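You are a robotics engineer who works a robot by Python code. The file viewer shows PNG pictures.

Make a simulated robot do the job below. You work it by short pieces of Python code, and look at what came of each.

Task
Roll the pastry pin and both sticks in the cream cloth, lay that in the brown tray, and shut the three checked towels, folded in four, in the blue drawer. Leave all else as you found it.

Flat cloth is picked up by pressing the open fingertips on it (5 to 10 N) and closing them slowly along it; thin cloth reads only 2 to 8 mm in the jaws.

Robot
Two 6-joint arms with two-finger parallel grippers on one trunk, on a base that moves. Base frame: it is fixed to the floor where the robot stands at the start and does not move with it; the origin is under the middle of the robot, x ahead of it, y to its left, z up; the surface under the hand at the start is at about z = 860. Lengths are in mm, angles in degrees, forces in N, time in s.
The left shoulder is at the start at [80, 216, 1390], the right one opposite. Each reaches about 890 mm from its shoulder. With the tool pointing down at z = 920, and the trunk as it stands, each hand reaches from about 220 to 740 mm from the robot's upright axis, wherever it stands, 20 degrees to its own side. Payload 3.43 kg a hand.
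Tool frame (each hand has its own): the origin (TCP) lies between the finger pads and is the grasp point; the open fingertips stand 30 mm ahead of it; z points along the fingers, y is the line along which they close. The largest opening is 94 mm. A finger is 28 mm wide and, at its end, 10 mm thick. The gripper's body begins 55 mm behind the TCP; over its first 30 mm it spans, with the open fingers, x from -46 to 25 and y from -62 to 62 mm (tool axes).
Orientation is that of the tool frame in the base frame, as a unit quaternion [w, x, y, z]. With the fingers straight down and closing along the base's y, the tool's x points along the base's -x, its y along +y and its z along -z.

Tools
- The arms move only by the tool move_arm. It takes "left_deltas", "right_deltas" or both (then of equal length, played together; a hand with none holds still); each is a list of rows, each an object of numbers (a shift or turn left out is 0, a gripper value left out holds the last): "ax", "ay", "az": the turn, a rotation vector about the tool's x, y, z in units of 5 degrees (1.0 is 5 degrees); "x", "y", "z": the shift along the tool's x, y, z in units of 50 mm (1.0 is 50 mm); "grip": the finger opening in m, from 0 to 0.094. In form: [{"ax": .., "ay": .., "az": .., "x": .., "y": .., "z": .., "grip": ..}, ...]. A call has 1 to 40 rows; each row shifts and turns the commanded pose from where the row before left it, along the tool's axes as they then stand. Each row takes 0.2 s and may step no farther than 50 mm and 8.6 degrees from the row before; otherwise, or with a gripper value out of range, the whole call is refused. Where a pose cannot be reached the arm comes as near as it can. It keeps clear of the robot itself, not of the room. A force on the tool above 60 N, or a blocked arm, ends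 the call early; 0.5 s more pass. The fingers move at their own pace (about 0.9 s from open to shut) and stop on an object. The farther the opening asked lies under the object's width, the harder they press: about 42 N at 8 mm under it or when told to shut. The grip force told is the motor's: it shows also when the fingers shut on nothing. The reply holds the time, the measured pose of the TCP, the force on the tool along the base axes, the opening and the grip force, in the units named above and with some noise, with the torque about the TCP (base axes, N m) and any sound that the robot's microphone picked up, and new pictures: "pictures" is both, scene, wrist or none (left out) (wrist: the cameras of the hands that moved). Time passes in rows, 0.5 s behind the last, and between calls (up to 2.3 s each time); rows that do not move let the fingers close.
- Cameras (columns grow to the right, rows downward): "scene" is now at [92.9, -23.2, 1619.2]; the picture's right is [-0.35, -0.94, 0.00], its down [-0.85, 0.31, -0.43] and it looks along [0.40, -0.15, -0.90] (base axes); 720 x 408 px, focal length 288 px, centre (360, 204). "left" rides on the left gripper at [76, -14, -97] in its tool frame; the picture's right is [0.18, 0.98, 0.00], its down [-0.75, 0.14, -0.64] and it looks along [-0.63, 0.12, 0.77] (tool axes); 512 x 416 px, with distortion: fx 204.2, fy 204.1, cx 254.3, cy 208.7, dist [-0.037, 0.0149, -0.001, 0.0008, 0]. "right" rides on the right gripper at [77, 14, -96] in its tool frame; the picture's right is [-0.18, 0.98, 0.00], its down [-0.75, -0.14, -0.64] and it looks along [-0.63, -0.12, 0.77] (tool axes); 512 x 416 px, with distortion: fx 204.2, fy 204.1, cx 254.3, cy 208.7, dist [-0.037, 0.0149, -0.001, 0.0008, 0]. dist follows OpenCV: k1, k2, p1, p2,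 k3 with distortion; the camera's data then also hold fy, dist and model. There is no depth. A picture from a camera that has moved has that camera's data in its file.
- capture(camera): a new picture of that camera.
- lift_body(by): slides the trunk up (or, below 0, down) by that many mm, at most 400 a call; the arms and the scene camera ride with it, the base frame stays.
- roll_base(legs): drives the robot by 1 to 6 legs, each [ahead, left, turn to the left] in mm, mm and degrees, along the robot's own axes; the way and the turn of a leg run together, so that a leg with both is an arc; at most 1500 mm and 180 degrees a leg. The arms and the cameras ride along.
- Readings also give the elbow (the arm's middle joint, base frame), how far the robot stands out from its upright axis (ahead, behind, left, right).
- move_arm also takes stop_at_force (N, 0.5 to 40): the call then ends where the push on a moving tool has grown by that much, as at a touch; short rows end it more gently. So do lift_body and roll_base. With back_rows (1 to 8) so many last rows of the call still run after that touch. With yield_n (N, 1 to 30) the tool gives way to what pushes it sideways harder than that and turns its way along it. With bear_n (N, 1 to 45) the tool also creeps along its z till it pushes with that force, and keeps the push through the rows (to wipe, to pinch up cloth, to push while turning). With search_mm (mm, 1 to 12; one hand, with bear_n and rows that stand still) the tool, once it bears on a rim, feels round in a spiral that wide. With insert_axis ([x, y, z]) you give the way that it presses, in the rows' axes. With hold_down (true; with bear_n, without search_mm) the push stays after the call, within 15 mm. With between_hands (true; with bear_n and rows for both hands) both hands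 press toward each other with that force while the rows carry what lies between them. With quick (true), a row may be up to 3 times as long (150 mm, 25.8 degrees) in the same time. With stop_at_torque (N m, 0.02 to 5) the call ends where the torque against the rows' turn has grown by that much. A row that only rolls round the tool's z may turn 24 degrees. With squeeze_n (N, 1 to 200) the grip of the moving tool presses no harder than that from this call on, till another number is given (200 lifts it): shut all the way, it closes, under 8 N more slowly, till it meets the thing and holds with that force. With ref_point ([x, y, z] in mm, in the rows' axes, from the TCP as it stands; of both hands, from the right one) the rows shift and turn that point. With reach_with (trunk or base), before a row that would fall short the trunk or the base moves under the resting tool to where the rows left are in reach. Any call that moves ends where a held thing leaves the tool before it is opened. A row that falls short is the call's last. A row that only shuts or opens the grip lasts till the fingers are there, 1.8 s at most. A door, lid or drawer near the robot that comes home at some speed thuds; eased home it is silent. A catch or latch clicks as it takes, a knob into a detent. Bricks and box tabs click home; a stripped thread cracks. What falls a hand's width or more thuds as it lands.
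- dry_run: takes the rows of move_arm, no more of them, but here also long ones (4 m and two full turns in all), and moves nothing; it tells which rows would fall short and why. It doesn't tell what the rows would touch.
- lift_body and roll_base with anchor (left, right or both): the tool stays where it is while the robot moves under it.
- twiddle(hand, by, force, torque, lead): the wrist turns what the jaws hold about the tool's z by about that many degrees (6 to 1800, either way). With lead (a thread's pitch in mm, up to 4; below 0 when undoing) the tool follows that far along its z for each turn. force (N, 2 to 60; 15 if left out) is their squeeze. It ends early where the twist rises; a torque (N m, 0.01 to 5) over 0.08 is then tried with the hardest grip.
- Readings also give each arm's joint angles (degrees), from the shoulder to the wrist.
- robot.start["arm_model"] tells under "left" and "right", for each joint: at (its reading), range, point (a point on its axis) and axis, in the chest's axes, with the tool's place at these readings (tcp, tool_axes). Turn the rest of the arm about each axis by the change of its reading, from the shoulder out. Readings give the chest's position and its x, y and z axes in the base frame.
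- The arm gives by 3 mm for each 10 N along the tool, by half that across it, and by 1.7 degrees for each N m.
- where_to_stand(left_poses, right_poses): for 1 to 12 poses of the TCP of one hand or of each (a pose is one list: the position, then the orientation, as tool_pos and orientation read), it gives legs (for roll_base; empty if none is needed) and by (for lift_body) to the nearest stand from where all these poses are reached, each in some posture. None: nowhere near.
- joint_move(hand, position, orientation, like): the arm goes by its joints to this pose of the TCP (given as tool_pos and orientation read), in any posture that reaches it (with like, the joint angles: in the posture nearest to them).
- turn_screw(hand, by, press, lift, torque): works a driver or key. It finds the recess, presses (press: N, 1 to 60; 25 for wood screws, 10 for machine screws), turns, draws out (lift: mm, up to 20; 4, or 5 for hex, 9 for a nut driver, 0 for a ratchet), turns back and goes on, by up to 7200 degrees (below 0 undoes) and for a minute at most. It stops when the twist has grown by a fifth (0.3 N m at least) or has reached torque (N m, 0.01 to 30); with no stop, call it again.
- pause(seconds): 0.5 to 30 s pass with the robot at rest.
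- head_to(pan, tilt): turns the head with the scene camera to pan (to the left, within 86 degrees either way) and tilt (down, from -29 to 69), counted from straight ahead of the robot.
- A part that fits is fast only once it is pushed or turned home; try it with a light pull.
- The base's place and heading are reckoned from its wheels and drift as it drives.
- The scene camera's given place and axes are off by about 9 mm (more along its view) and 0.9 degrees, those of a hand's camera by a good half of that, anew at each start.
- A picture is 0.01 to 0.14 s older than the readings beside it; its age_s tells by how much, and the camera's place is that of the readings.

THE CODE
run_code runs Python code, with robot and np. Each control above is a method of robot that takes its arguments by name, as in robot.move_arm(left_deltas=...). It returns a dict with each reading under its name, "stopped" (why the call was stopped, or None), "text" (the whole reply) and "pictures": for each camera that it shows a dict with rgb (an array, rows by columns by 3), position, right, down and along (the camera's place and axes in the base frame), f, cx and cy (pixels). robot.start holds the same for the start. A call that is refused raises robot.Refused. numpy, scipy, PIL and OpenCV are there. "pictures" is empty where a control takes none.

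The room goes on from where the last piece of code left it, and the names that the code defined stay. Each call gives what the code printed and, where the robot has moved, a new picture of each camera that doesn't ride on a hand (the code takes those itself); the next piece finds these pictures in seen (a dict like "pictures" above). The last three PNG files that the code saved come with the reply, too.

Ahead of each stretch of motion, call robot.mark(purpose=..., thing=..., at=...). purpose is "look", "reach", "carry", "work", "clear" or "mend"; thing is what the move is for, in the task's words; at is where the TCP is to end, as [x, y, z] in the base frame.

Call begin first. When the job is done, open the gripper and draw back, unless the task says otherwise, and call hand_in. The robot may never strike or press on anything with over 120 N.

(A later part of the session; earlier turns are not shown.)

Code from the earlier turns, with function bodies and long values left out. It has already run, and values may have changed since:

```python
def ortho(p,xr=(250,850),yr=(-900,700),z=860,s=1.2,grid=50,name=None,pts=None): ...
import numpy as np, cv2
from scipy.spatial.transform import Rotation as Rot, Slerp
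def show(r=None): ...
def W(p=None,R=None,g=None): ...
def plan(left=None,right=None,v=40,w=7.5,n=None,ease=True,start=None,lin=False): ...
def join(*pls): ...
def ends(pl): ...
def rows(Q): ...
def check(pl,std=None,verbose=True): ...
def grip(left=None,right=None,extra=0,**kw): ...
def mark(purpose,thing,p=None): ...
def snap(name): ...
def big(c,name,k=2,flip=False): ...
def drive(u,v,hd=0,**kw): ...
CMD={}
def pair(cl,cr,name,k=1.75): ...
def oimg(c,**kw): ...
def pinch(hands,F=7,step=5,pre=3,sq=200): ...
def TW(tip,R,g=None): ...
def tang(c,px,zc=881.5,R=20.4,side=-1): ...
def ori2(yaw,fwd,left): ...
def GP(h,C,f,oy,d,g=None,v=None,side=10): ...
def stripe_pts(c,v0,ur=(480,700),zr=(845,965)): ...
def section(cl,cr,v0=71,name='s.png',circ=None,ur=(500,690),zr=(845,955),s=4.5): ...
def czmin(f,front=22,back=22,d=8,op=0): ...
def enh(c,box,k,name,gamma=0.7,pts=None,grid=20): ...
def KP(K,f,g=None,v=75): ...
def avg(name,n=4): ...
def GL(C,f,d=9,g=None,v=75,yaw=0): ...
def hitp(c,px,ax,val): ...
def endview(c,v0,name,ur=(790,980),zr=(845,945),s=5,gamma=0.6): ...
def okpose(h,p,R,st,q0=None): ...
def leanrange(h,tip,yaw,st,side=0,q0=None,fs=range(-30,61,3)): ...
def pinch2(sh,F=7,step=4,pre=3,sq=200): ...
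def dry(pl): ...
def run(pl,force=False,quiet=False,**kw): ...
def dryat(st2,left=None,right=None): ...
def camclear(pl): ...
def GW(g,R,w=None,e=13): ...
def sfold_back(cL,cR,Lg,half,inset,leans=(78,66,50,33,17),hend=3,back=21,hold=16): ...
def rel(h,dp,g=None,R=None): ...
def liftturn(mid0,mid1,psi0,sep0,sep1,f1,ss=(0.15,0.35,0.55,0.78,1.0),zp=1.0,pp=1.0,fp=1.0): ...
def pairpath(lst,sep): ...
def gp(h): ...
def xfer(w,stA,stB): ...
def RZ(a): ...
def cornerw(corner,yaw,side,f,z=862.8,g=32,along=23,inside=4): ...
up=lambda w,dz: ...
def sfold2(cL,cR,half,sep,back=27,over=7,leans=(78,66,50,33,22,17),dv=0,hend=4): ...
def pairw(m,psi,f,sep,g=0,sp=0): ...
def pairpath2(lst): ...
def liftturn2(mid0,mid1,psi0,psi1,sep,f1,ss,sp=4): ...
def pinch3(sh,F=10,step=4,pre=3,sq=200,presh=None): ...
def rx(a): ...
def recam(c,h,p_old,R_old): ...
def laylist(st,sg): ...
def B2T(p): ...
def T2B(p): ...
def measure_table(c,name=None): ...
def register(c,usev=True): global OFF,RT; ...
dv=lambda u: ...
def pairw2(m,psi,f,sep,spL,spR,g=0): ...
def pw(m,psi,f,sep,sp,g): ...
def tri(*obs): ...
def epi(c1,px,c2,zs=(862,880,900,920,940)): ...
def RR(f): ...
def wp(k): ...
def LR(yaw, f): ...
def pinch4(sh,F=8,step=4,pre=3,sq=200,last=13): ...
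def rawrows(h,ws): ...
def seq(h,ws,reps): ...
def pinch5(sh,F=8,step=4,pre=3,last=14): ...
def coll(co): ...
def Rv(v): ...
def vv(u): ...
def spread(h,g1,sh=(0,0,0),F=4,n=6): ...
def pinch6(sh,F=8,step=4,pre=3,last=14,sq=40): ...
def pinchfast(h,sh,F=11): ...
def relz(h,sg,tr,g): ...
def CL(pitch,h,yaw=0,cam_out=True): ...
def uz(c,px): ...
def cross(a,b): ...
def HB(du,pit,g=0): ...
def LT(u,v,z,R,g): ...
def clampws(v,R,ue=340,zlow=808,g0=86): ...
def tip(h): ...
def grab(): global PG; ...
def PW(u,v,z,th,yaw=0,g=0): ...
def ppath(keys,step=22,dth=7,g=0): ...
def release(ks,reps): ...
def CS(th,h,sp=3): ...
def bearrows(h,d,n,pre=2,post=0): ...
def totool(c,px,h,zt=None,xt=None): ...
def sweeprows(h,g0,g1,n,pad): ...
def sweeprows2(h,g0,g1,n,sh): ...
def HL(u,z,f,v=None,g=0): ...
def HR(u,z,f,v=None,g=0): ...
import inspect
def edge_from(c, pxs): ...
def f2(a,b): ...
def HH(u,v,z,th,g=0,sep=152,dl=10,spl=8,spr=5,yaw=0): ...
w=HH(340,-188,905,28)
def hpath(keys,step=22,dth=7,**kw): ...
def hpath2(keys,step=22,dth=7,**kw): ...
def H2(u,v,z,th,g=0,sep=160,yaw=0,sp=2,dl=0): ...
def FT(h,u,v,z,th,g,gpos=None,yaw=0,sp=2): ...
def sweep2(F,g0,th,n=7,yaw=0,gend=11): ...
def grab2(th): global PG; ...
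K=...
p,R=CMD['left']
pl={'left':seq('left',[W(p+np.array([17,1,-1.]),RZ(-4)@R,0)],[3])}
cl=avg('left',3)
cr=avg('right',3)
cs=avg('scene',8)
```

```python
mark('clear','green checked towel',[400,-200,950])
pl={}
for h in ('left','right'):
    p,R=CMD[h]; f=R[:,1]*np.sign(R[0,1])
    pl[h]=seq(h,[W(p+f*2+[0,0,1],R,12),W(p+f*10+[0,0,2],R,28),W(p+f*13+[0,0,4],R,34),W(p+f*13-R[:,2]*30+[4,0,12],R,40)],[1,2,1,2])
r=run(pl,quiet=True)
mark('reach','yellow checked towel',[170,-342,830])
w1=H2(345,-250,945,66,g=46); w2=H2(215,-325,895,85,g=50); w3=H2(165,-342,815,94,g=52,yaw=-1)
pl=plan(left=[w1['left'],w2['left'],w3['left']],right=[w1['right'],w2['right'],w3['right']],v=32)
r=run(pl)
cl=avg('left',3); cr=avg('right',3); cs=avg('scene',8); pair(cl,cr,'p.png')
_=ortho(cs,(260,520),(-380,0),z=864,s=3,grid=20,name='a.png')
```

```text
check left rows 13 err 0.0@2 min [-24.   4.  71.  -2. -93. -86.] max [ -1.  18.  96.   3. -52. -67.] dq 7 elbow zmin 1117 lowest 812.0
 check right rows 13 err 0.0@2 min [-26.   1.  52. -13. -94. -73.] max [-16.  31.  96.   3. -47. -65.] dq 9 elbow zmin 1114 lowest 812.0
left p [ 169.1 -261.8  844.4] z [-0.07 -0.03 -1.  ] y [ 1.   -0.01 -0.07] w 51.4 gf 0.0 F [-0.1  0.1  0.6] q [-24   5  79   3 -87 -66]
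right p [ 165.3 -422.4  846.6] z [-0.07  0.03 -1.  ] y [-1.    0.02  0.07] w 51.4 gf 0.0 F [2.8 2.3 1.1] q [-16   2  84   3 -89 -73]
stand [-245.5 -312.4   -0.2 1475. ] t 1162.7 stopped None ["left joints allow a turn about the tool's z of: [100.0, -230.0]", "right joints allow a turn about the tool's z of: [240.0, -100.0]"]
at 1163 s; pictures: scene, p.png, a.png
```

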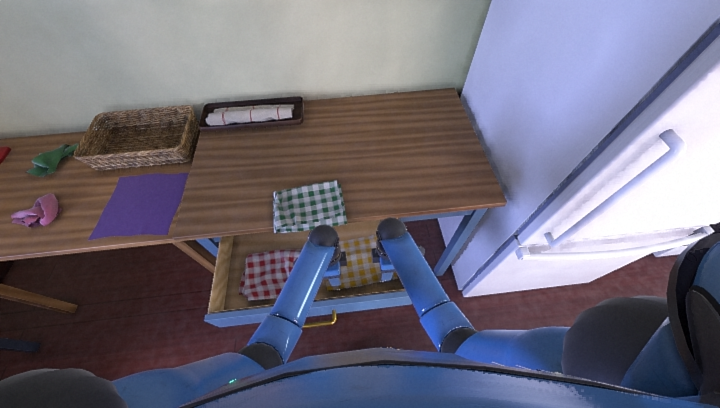

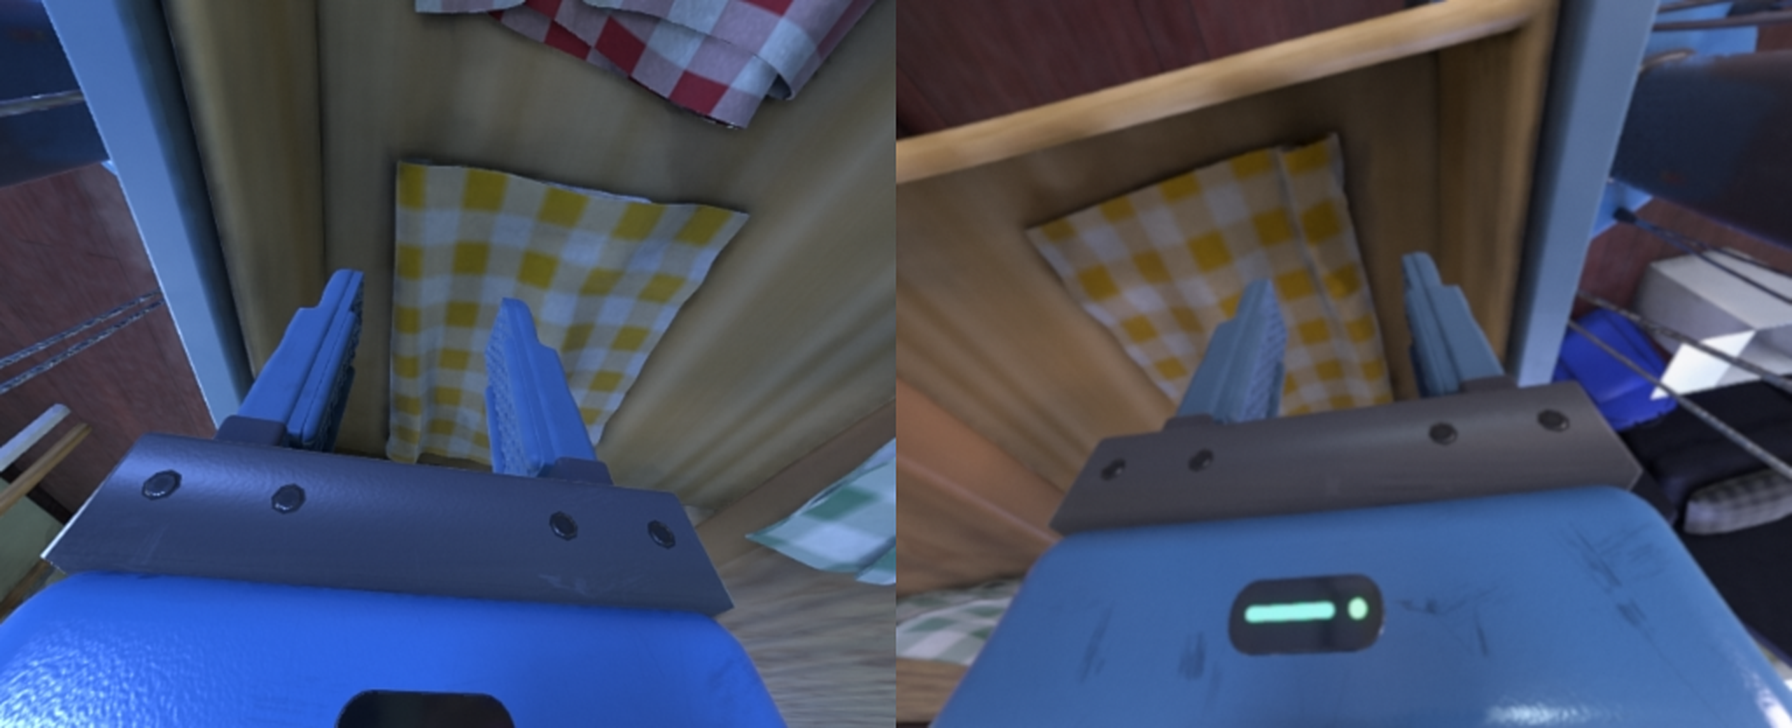

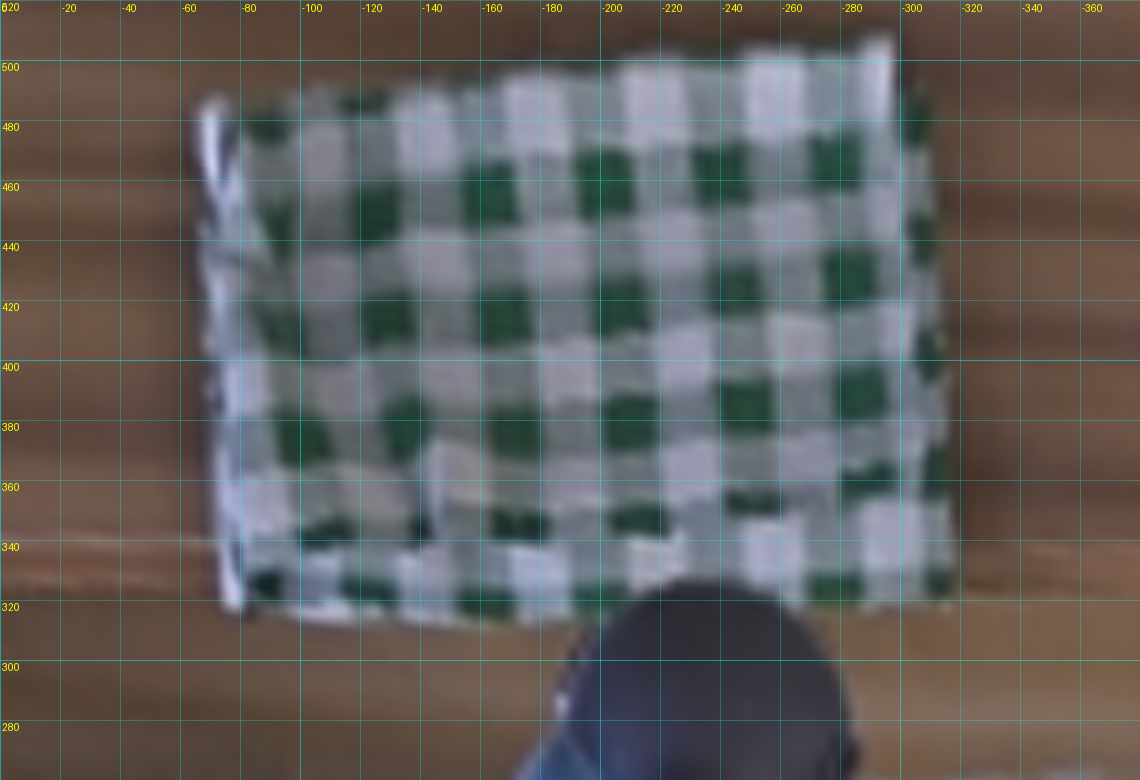

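```python
_=ortho(cl,(80,360),(-490,-170),z=736,s=3,grid=20,name='a.png')
_=ortho(cr,(80,360),(-500,-180),z=736,s=3,grid=20,name='b.png')
```

```text
at 1163 s; pictures: a.png, b.png
```

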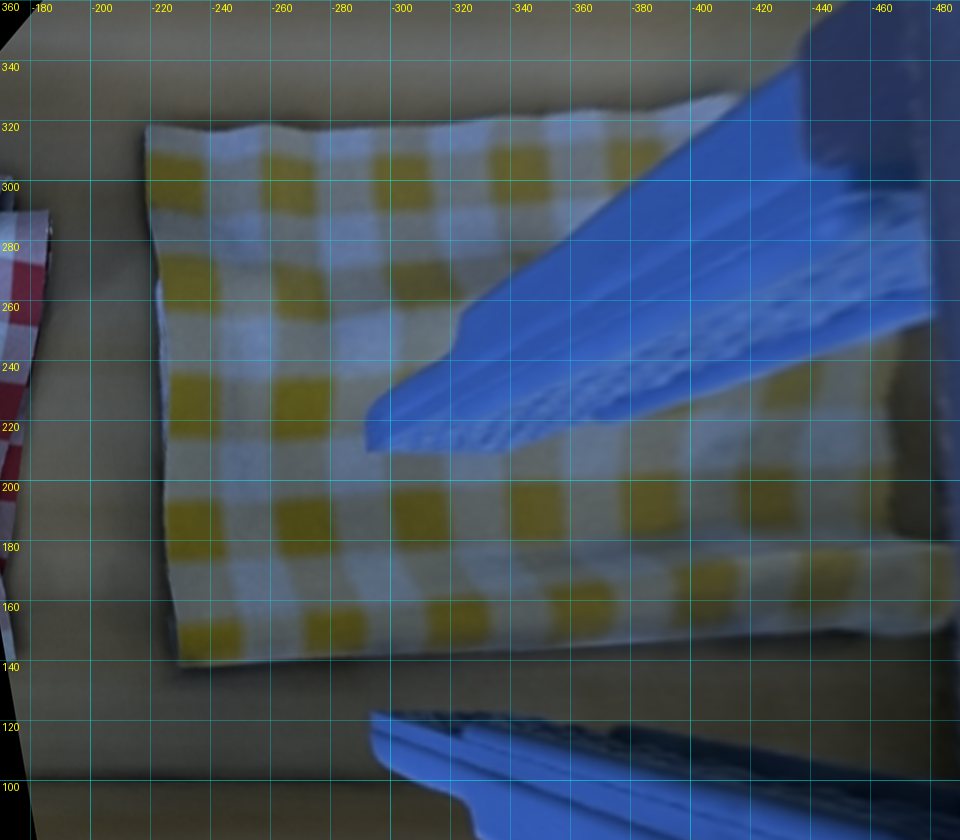

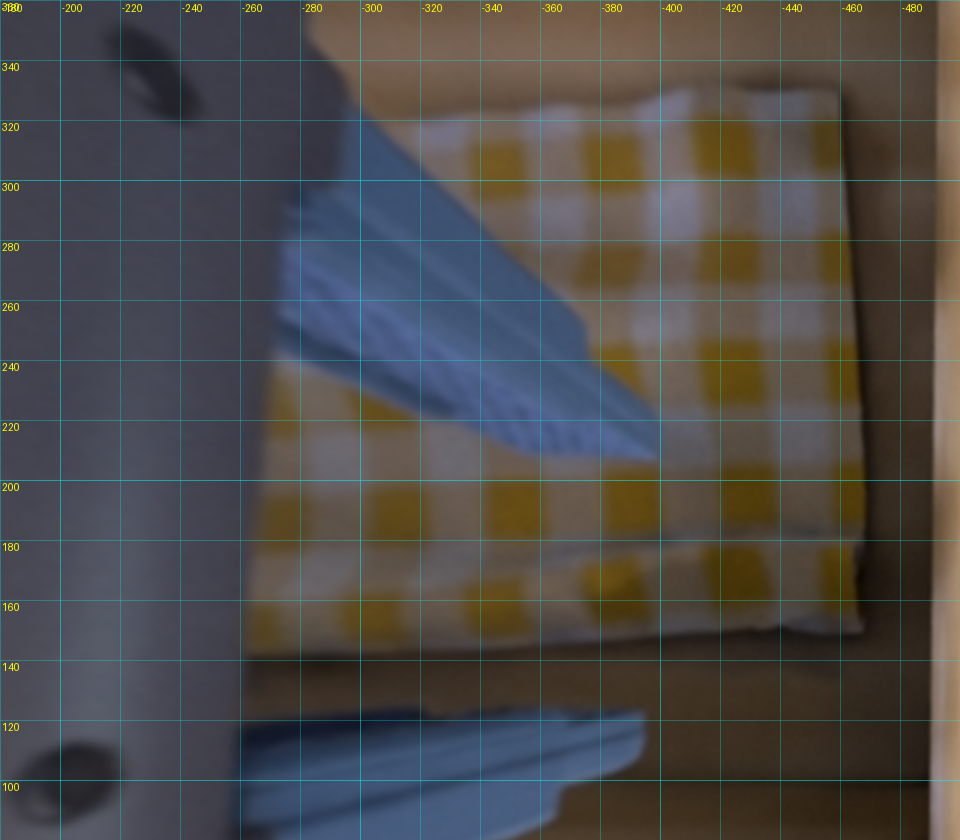

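```python
F={'left':(178,-263,735),'right':(187,-424,735)}; g0={'left':46,'right':46}; TH=89; YW=3
mark('reach','yellow checked towel',[160,-343,765])
pl=plan(**{h:[FT(h,F[h][0],F[h][1],750,TH,g0[h],yaw=YW)] for h in F},v=25)
r=run(pl,quiet=True)
pl={h:seq(h,[FT(h,*F[h],TH,g0[h],yaw=YW)],[4]) for h in F}
r=run(pl,stop_at_force=10)
cl=avg('left',3); cr=avg('right',3); pair(cl,cr,'p.png')
```

```text
check left rows 4 err 0.1@4 min [-27.   4.  64.   1. -70. -61.] max [-27.   5.  69.   2. -67. -61.] dq 1 elbow zmin 1116 lowest 733.6
 check right rows 4 err 0.1@4 min [-16.   2.  67.   2. -71. -78.] max [-16.   3.  71.   2. -68. -77.] dq 1 elbow zmin 1114 lowest 733.6
left p [ 154.5 -263.4  765.3] z [ 0.02 -0.04 -1.  ] y [1.   0.05 0.02] w 46.3 gf 0.0 F [-1.8 -0.2  2. ] q [-26   5  64   2 -67 -61]
right p [ 163.2 -426.1  765.5] z [ 0.02  0.04 -1.  ] y [-1.   -0.05 -0.02] w 45.4 gf 0.0 F [0.3 0.9 1. ] q [-16   3  67   2 -68 -78]
stand [-246.2 -312.3   -0.2 1475.1] t 1165.4 stopped None ["left joints allow a turn about the tool's z of: [110.0, -230.0]", "right joints allow a turn about the tool's z of: [250.0, -90.0]"]
at 1165 s; pictures: scene, p.png
```

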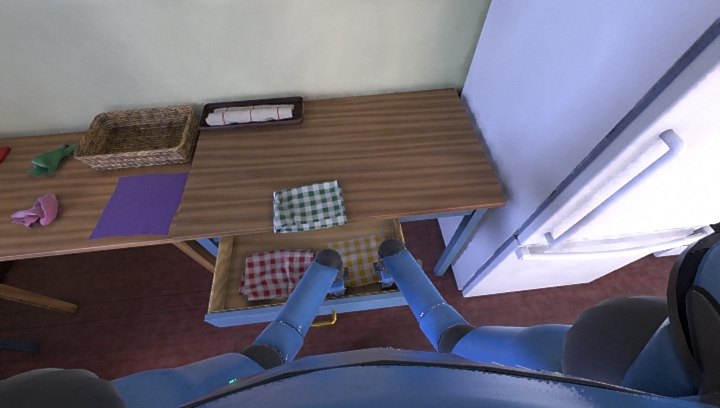

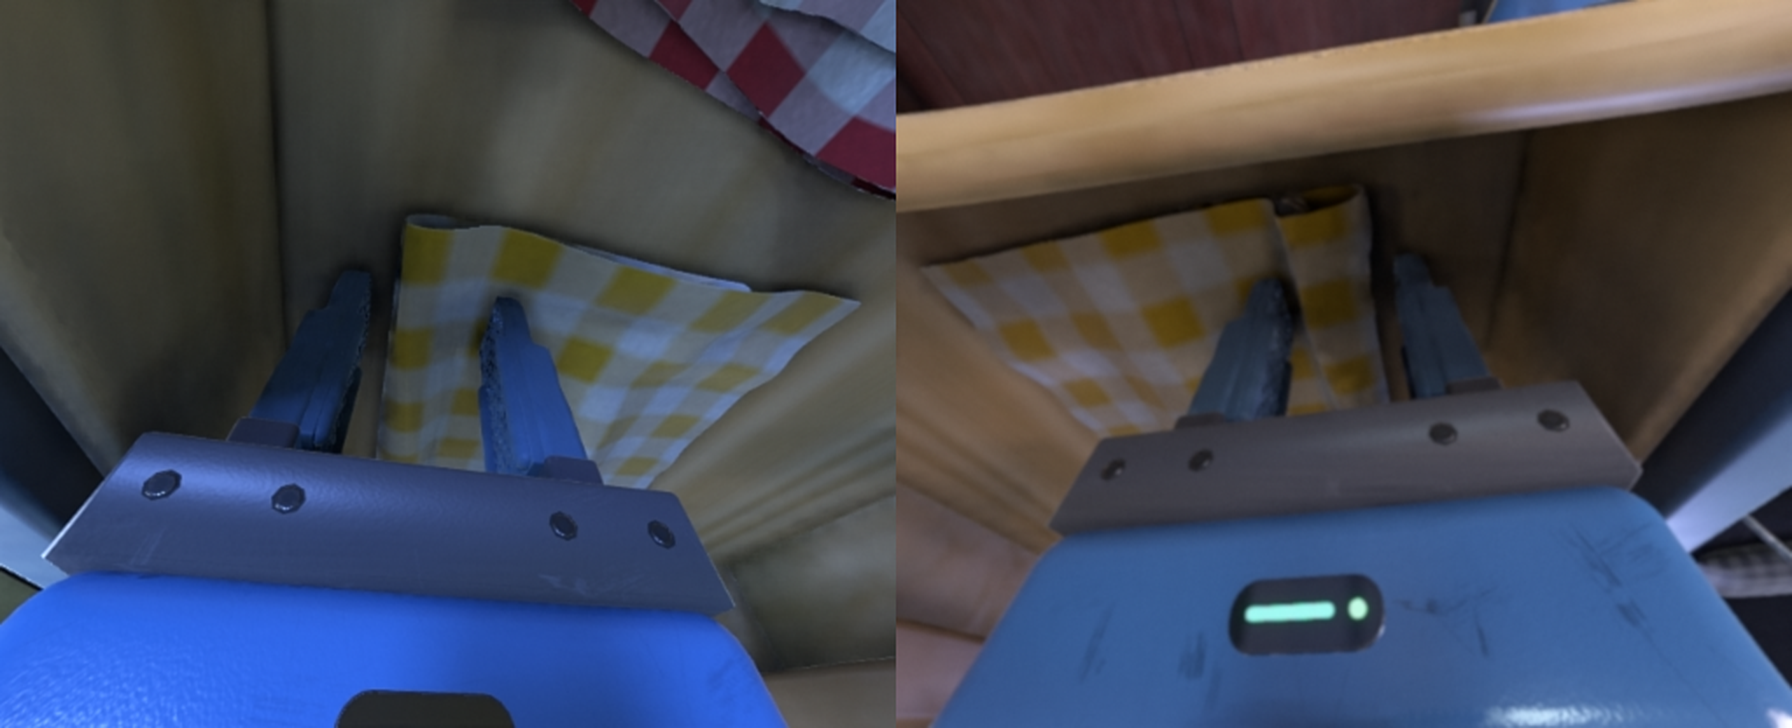

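```python
F={'left':(178,-263,734),'right':(187,-424,734)}
r=run(sweep2(F,g0,TH,yaw=YW))
grab2(TH); M=PG['M']
mark('carry','yellow checked towel',[430,-460,897])
pl=ppath([(M[0],M[1],M[2],TH,0),(M[0]+4,M[1],M[2]+25,TH,-1),(M[0]+10,M[1]-2,M[2]+55,TH-1,-2)],step=12)
r=run(pl)
cl=avg('left',3); cr=avg('right',3); pair(cl,cr,'p.png')
```

```text
check left rows 10 err 0.0@8 min [-27.   5.  59.   1. -67. -62.] max [-25.   9.  64.   2. -66. -61.] dq 1 elbow zmin 1118 lowest 732.6
 check right rows 10 err 0.0@1 min [-16.   3.  62.   2. -68. -78.] max [-16.   6.  67.   2. -67. -78.] dq 1 elbow zmin 1115 lowest 732.6
left p [ 172.8 -262.5  765.6] z [ 0.02 -0.03 -1.  ] y [1.   0.05 0.01] w 10.3 gf 37.7 F [-5.5 -1.1  3.2] q [-25   8  60   1 -67 -62]
right p [ 182.3 -425.1  765.6] z [ 0.02  0.04 -1.  ] y [-1.   -0.05 -0.02] w 8.6 gf 39.2 F [-1.   1.7  4.8] q [-16   6  63   2 -68 -78]
stand [-247.3 -312.4   -0.2 1475. ] t 1167.7 stopped None ["left joints allow a turn about the tool's z of: [110.0, -230.0]", "right joints allow a turn about the tool's z of: [250.0, -90.0]"]
[ 178.5 -343.7  733.9] 89 [ -9. 161.   0.]
 check left rows 6 err 0.0@6 min [-25.   6.  60.   1. -77. -64.] max [-25.   9.  73.   1. -67. -62.] dq 3 elbow zmin 1119 lowest 735.1
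 check right rows 6 err 0.0@6 min [-16.   3.  63.   1. -78. -78.] max [-15.   6.  77.   2. -67. -76.] dq 3 elbow zmin 1115 lowest 735.0
left p [ 186.7 -263.4  817.2] z [ 0.04 -0.03 -1.  ] y [1.   0.02 0.04] w 9.6 gf 34.8 F [-3.1 -0.8 -0.2] q [-25   6  73   1 -76 -64]
right p [ 189.4 -427.4  816. ] z [ 0.04  0.03 -1.  ] y [-1.   -0.02 -0.04] w 8.4 gf 37.9 F [ 0.9  2.4 -1.9] q [-15   3  77   1 -77 -76]
stand [-245.3 -312.4   -0.2 1474.9] t 1169.5 stopped None ["left joints allow a turn about the tool's z of: [100.0, -230.0]", "right joints allow a turn about the tool's z of: [240.0, -90.0]"]
at 1170 s; pictures: scene, p.png
```

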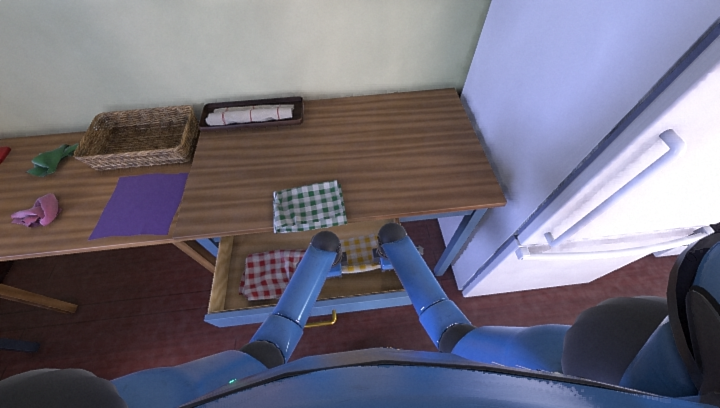

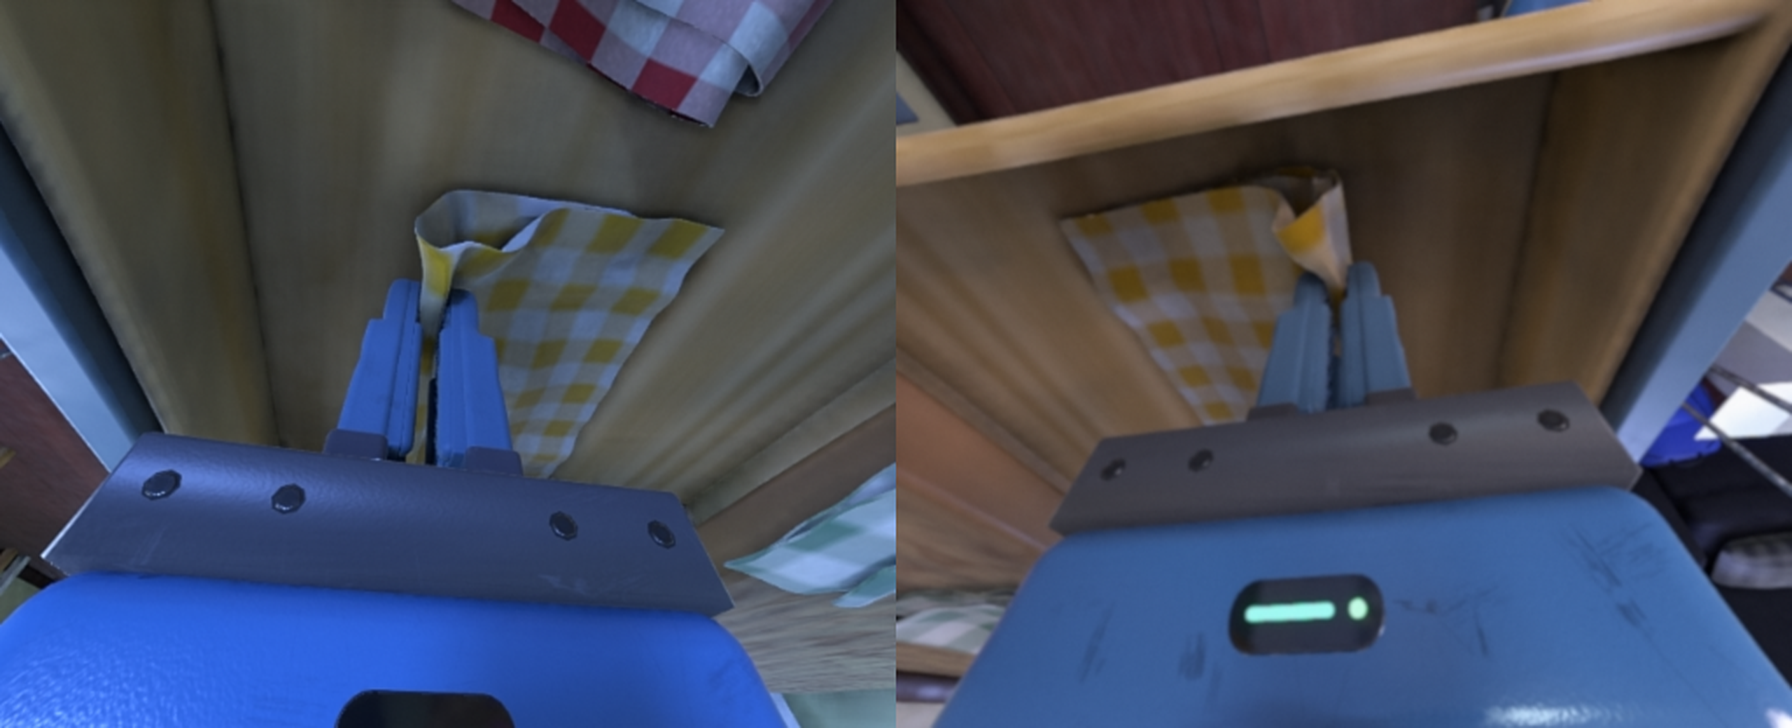

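```python
VC=-468
K=[(M[0]+10,M[1]-2,M[2]+55,TH-1,-2),(200,-348,870,85,-3),(222,-365,965,78,-3),(262,-430,1012,72,-3),(305,VC,1008,69,-3),(324,VC,992,68,-3),(356,VC,977,66,-3),(396,VC,947,61,-3),(428,VC,906,56,-3),(440,VC,875,53,-3)]
pl=ppath(K,step=20)
print(len(pl['left']))
r=run(pl)
print(tip('left'),tip('right'))
cl=avg('left',3); cr=avg('right',3); cs=avg('scene',8)
_=ortho(cs,(260,520),(-660,-280),z=864,s=3,grid=20,name='a.png')
_=ortho(cl,(260,520),(-580,-280),z=864,s=3,grid=20,name='b.png')
_=ortho(cr,(260,520),(-660,-360),z=864,s=3,grid=20,name='c.png')
```

```text
29
 check left rows 28 err 0.1@28 min [ -36.    4.   22.  -30. -101.  -65.] max [-25.  42. 106.   1. -35. -39.] dq 11 elbow zmin 1116 lowest 786.5
 check right rows 28 err 0.0@27 min [ -15.   -0.   62.   -1. -102.  -97.] max [  4.  20. 116.   6. -45. -75.] dq 6 elbow zmin 1113 lowest 785.3
left p [ 422.  -386.3  899.4] z [ 0.6  -0.04 -0.8 ] y [0.8 0.  0.6] w 9.6 gf 34.7 F [ 1.6  1.5 -1.5] q [-31  42  24 -29 -35 -40]
right p [ 422.3 -550.3  899.4] z [ 0.6   0.03 -0.8 ] y [-0.8 -0.  -0.6] w 8.9 gf 40.1 F [ 1.1  0.3 -2.9] q [  3  20  62   6 -45 -97]
stand [-245.3 -312.5   -0.2 1474.9] t 1175.6 stopped None ["left joints allow a turn about the tool's z of: [140.0, -210.0]", "right joints allow a turn about the tool's z of: [270.0, -70.0]"]
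[ 440.09434922 -387.4547078   875.48041157] [ 440.26912541 -549.36590123  875.41236499]
at 1176 s; pictures: scene, a.png, b.png, c.png
```

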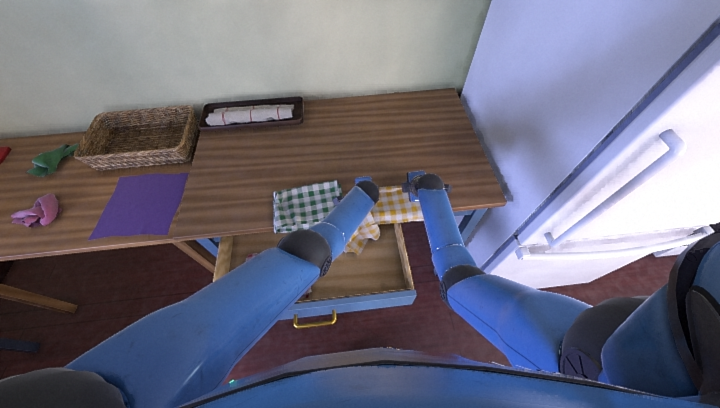

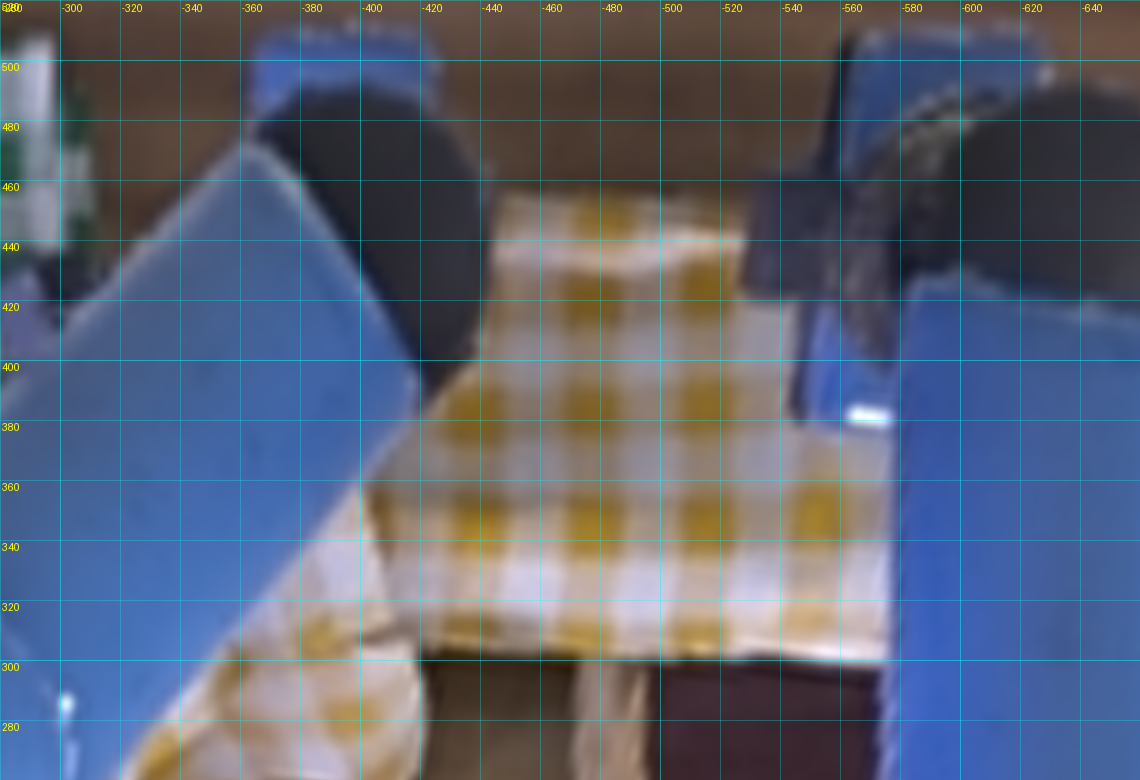

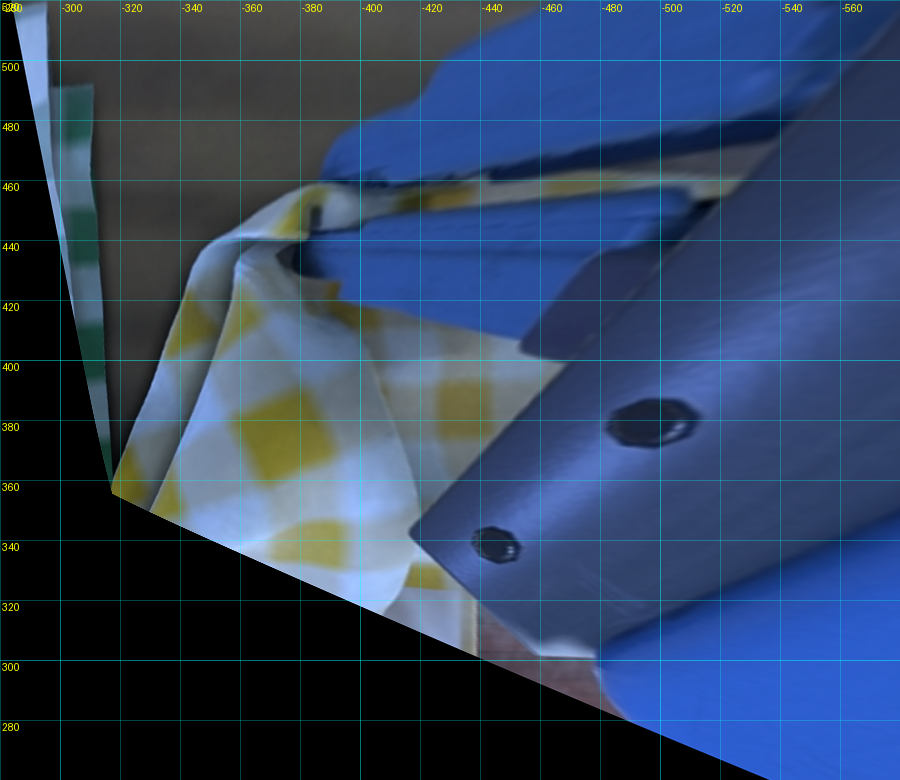

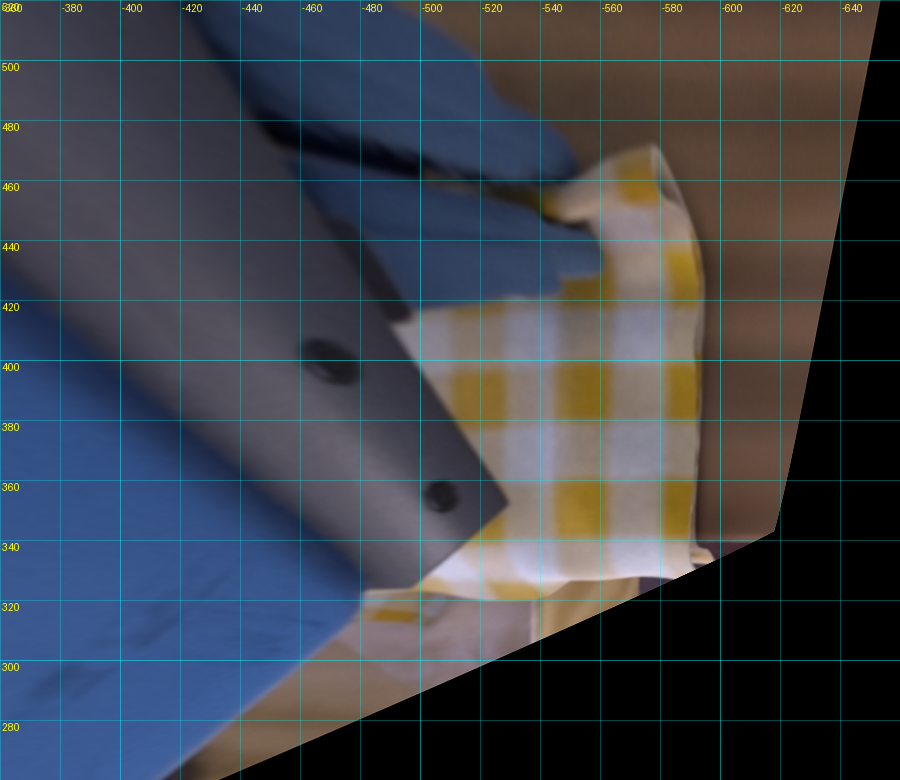

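```python
_=enh(cs,(300,160,450,290),7,'a.png',0.8); pair(cl,cr,'p.png')
```

```text
at 1176 s; pictures: a.png, p.png
```

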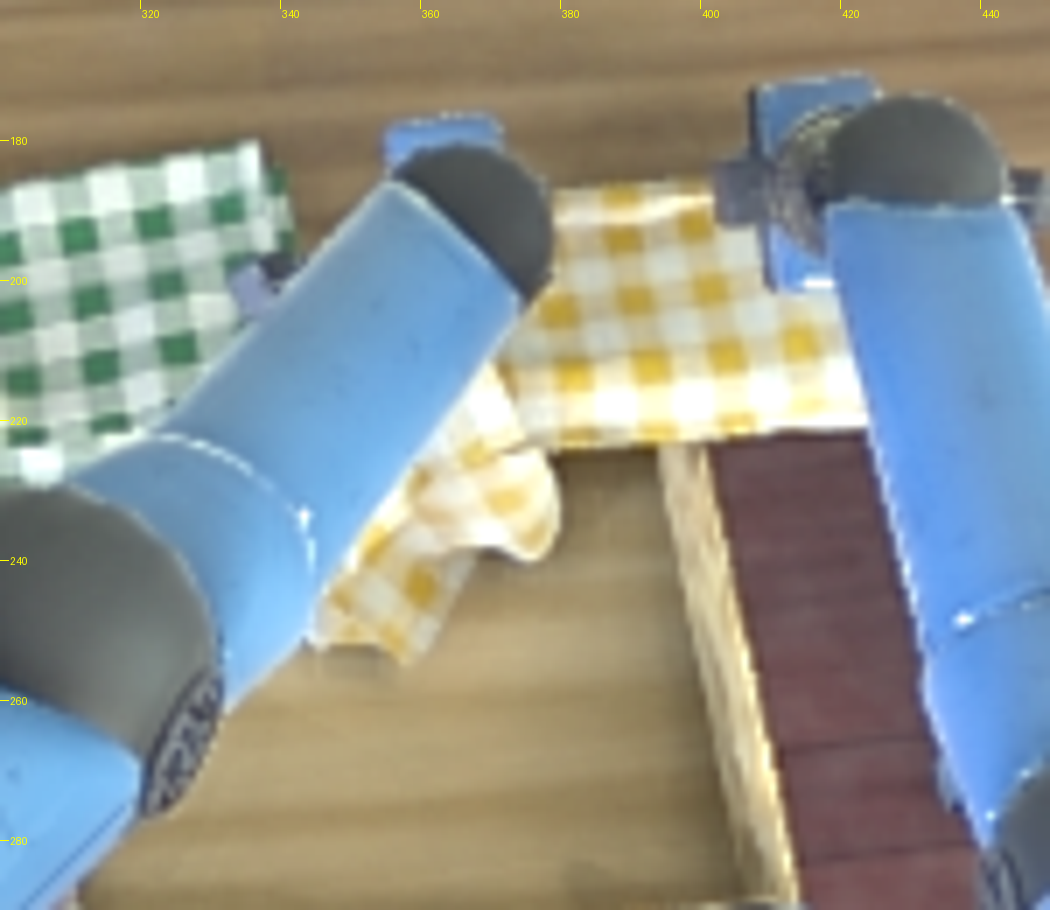

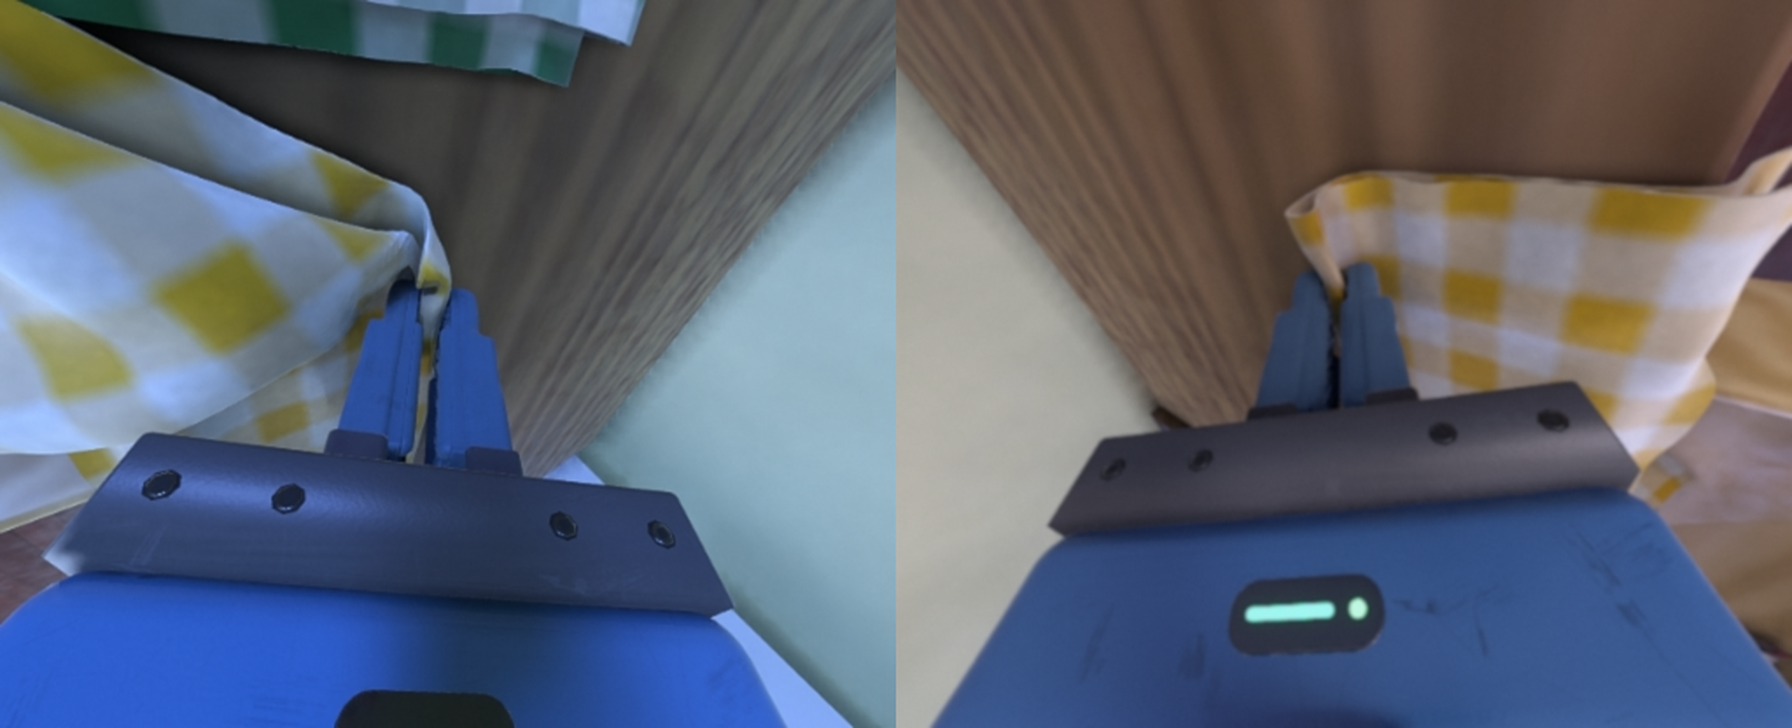

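```python
import linecache,re
ks=sorted([k for k in linecache.cache if re.match(r'code\d+$',k)],key=lambda k:int(k[4:]))
print(len(ks),ks[:3],ks[-3:])
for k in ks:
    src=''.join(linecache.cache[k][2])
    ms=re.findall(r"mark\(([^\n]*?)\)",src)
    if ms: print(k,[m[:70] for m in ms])
```

```text
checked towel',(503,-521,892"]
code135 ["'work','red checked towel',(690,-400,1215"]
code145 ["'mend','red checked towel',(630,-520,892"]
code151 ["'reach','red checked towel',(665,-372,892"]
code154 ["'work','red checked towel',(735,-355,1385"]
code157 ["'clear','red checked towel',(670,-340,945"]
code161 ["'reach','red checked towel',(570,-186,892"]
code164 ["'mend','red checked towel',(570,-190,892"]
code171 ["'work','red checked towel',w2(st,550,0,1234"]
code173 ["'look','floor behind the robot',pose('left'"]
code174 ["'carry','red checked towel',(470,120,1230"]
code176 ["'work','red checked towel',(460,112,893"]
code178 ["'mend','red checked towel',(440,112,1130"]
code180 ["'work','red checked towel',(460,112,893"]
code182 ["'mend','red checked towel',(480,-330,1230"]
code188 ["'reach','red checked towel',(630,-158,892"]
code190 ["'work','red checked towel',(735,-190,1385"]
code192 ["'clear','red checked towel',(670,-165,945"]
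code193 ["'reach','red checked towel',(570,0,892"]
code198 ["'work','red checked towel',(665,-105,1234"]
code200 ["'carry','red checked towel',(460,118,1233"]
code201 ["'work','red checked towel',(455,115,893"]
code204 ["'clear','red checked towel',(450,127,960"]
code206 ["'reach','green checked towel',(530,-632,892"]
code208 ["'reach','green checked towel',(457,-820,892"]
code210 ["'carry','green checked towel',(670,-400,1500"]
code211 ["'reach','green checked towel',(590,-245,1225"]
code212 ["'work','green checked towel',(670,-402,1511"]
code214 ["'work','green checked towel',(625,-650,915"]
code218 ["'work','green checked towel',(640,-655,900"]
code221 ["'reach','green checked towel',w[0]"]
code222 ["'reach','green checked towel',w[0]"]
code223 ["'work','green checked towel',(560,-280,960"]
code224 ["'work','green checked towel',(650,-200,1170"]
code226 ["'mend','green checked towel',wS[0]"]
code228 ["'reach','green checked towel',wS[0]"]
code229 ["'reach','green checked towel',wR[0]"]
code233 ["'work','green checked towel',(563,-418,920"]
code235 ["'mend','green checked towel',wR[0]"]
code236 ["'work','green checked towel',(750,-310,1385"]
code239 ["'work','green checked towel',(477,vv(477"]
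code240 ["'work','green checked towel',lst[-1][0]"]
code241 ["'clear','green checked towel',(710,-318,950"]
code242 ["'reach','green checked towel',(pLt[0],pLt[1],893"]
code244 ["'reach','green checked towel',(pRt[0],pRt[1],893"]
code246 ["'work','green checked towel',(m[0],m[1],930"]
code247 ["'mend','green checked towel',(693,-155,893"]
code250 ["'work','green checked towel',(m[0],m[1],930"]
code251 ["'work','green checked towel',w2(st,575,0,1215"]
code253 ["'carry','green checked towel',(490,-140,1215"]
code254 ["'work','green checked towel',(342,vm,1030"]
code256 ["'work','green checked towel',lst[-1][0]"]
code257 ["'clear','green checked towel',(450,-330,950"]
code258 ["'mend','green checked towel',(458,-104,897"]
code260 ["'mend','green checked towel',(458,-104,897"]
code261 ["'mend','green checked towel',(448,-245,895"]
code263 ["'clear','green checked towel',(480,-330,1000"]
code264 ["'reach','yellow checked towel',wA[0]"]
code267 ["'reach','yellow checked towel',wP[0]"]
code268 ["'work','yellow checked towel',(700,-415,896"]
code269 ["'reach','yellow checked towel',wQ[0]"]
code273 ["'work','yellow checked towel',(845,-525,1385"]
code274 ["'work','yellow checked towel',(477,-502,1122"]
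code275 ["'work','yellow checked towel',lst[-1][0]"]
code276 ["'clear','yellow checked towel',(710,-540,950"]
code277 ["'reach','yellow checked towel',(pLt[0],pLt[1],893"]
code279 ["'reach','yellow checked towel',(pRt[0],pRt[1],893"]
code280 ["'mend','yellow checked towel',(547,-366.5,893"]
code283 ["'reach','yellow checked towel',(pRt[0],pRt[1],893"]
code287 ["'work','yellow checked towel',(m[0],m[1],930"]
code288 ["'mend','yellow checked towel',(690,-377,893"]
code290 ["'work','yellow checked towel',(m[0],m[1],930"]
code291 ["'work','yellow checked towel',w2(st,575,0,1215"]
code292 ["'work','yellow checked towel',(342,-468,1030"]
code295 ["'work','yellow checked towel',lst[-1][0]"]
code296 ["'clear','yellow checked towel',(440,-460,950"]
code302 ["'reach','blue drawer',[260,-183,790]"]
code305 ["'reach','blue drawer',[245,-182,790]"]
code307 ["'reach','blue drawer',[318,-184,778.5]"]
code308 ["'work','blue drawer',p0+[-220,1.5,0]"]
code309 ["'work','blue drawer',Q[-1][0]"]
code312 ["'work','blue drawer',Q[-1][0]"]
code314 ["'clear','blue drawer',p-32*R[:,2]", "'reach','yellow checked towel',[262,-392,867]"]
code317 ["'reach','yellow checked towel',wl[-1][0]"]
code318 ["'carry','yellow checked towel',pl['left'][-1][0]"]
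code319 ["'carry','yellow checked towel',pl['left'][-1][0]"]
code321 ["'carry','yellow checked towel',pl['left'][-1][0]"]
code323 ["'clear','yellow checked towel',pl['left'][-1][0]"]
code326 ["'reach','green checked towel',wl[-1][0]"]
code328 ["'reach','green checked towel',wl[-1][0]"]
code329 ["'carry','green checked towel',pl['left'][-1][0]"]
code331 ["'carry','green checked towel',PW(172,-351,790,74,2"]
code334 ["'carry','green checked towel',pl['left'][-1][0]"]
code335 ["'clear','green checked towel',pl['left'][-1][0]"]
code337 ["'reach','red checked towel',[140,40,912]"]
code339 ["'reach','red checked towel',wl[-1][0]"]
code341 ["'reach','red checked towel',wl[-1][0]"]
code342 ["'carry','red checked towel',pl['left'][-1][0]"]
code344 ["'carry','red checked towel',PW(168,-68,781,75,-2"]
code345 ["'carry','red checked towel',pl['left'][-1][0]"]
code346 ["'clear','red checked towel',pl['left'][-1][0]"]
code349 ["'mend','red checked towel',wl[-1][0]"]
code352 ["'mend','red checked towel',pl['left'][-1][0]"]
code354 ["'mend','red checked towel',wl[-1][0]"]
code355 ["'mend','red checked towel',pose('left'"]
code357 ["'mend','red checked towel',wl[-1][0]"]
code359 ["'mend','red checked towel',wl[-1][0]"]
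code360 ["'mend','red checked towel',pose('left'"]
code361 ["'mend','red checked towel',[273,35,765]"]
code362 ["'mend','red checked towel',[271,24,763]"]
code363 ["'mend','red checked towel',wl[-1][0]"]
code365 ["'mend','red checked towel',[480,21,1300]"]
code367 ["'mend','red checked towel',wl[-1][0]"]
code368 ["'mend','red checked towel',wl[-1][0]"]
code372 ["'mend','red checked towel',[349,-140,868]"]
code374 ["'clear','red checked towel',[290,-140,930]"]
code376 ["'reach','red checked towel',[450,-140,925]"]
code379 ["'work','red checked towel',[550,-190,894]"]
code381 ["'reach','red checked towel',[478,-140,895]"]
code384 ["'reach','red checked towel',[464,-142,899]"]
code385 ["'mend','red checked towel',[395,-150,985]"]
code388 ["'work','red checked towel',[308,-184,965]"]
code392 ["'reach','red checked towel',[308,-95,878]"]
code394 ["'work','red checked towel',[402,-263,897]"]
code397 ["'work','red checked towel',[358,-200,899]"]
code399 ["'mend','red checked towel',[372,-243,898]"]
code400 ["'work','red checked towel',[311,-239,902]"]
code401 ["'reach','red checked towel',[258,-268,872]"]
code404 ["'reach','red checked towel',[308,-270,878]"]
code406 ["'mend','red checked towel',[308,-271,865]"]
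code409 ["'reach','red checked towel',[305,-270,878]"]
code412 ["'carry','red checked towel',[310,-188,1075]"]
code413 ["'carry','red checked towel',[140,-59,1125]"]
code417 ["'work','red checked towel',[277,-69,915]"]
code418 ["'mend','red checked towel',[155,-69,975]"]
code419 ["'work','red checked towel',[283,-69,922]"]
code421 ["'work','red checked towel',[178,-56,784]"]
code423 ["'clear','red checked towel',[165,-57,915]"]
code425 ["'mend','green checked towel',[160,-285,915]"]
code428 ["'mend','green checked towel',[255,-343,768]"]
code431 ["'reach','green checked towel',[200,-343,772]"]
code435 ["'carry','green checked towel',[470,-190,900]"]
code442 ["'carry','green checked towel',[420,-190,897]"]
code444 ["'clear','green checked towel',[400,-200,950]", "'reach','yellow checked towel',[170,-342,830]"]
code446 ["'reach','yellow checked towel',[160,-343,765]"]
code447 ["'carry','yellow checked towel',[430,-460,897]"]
at 1176 s; pictures: none, as the robot has not moved
```

```python
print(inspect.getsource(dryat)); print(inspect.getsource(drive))
def GPW(u,v,z,th,psi,lam=0,tilt=0,sep=161,g=0,dth=0,dlam=0):
    """pair on a spine: th about the spine, psi about z, lam lean of both tools toward the left hand's side, tilt raises the left hand"""
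    B=RZ(psi)@Rot.from_euler('x',tilt,degrees=True).as_matrix(); C=np.array([u,v,z],float); e=B@np.array([0,1.,0]); o={}
    for h,s in (('left',1),('right',-1)):
        R=B@Rot.from_euler('y',th-s*dth,degrees=True).as_matrix()@CL(0,h,lam-s*2+s*dlam)
        o[h]=TW(C+s*e*sep/2,R,g)
    return o
w=GPW(440,-468,875,53,0); print([np.round(w[h][0]-CMD[h][0],1) for h in w],[np.degrees(Rot.from_matrix(w[h][1].T@CMD[h][1]).magnitude()).round(1) for h in w])
for tr,keys in ((1475,[(430,-565,1160,90,-90,15,28)]),(1340,[(433,-565,1025,90,-90,15,5),(433,-500,950,90,-90,13,0),(433,-430,875,90,-90,13,0)]),(1400,[(433,-565,1025,90,-90,15,5),(433,-500,950,90,-90,13,0),(433,-430,875,90,-90,13,0)])):
    ws=[GPW(*k,dth=8,dlam=4) for k in keys]
    print(tr,dryat((-225,-480,0,tr),[w['left'] for w in ws],[w['right'] for w in ws]))
```

```text
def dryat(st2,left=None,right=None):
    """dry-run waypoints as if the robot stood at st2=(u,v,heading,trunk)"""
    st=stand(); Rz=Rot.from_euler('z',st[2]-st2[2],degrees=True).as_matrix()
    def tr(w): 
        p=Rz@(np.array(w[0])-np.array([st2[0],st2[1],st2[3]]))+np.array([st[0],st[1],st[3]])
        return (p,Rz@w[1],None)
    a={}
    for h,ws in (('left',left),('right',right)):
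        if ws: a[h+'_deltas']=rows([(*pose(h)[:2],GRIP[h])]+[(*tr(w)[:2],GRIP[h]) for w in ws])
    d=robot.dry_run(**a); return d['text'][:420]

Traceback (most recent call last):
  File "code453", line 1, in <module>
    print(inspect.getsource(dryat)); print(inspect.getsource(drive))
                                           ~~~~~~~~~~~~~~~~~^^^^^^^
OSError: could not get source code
at 1176 s; pictures: none, as the robot has not moved
```

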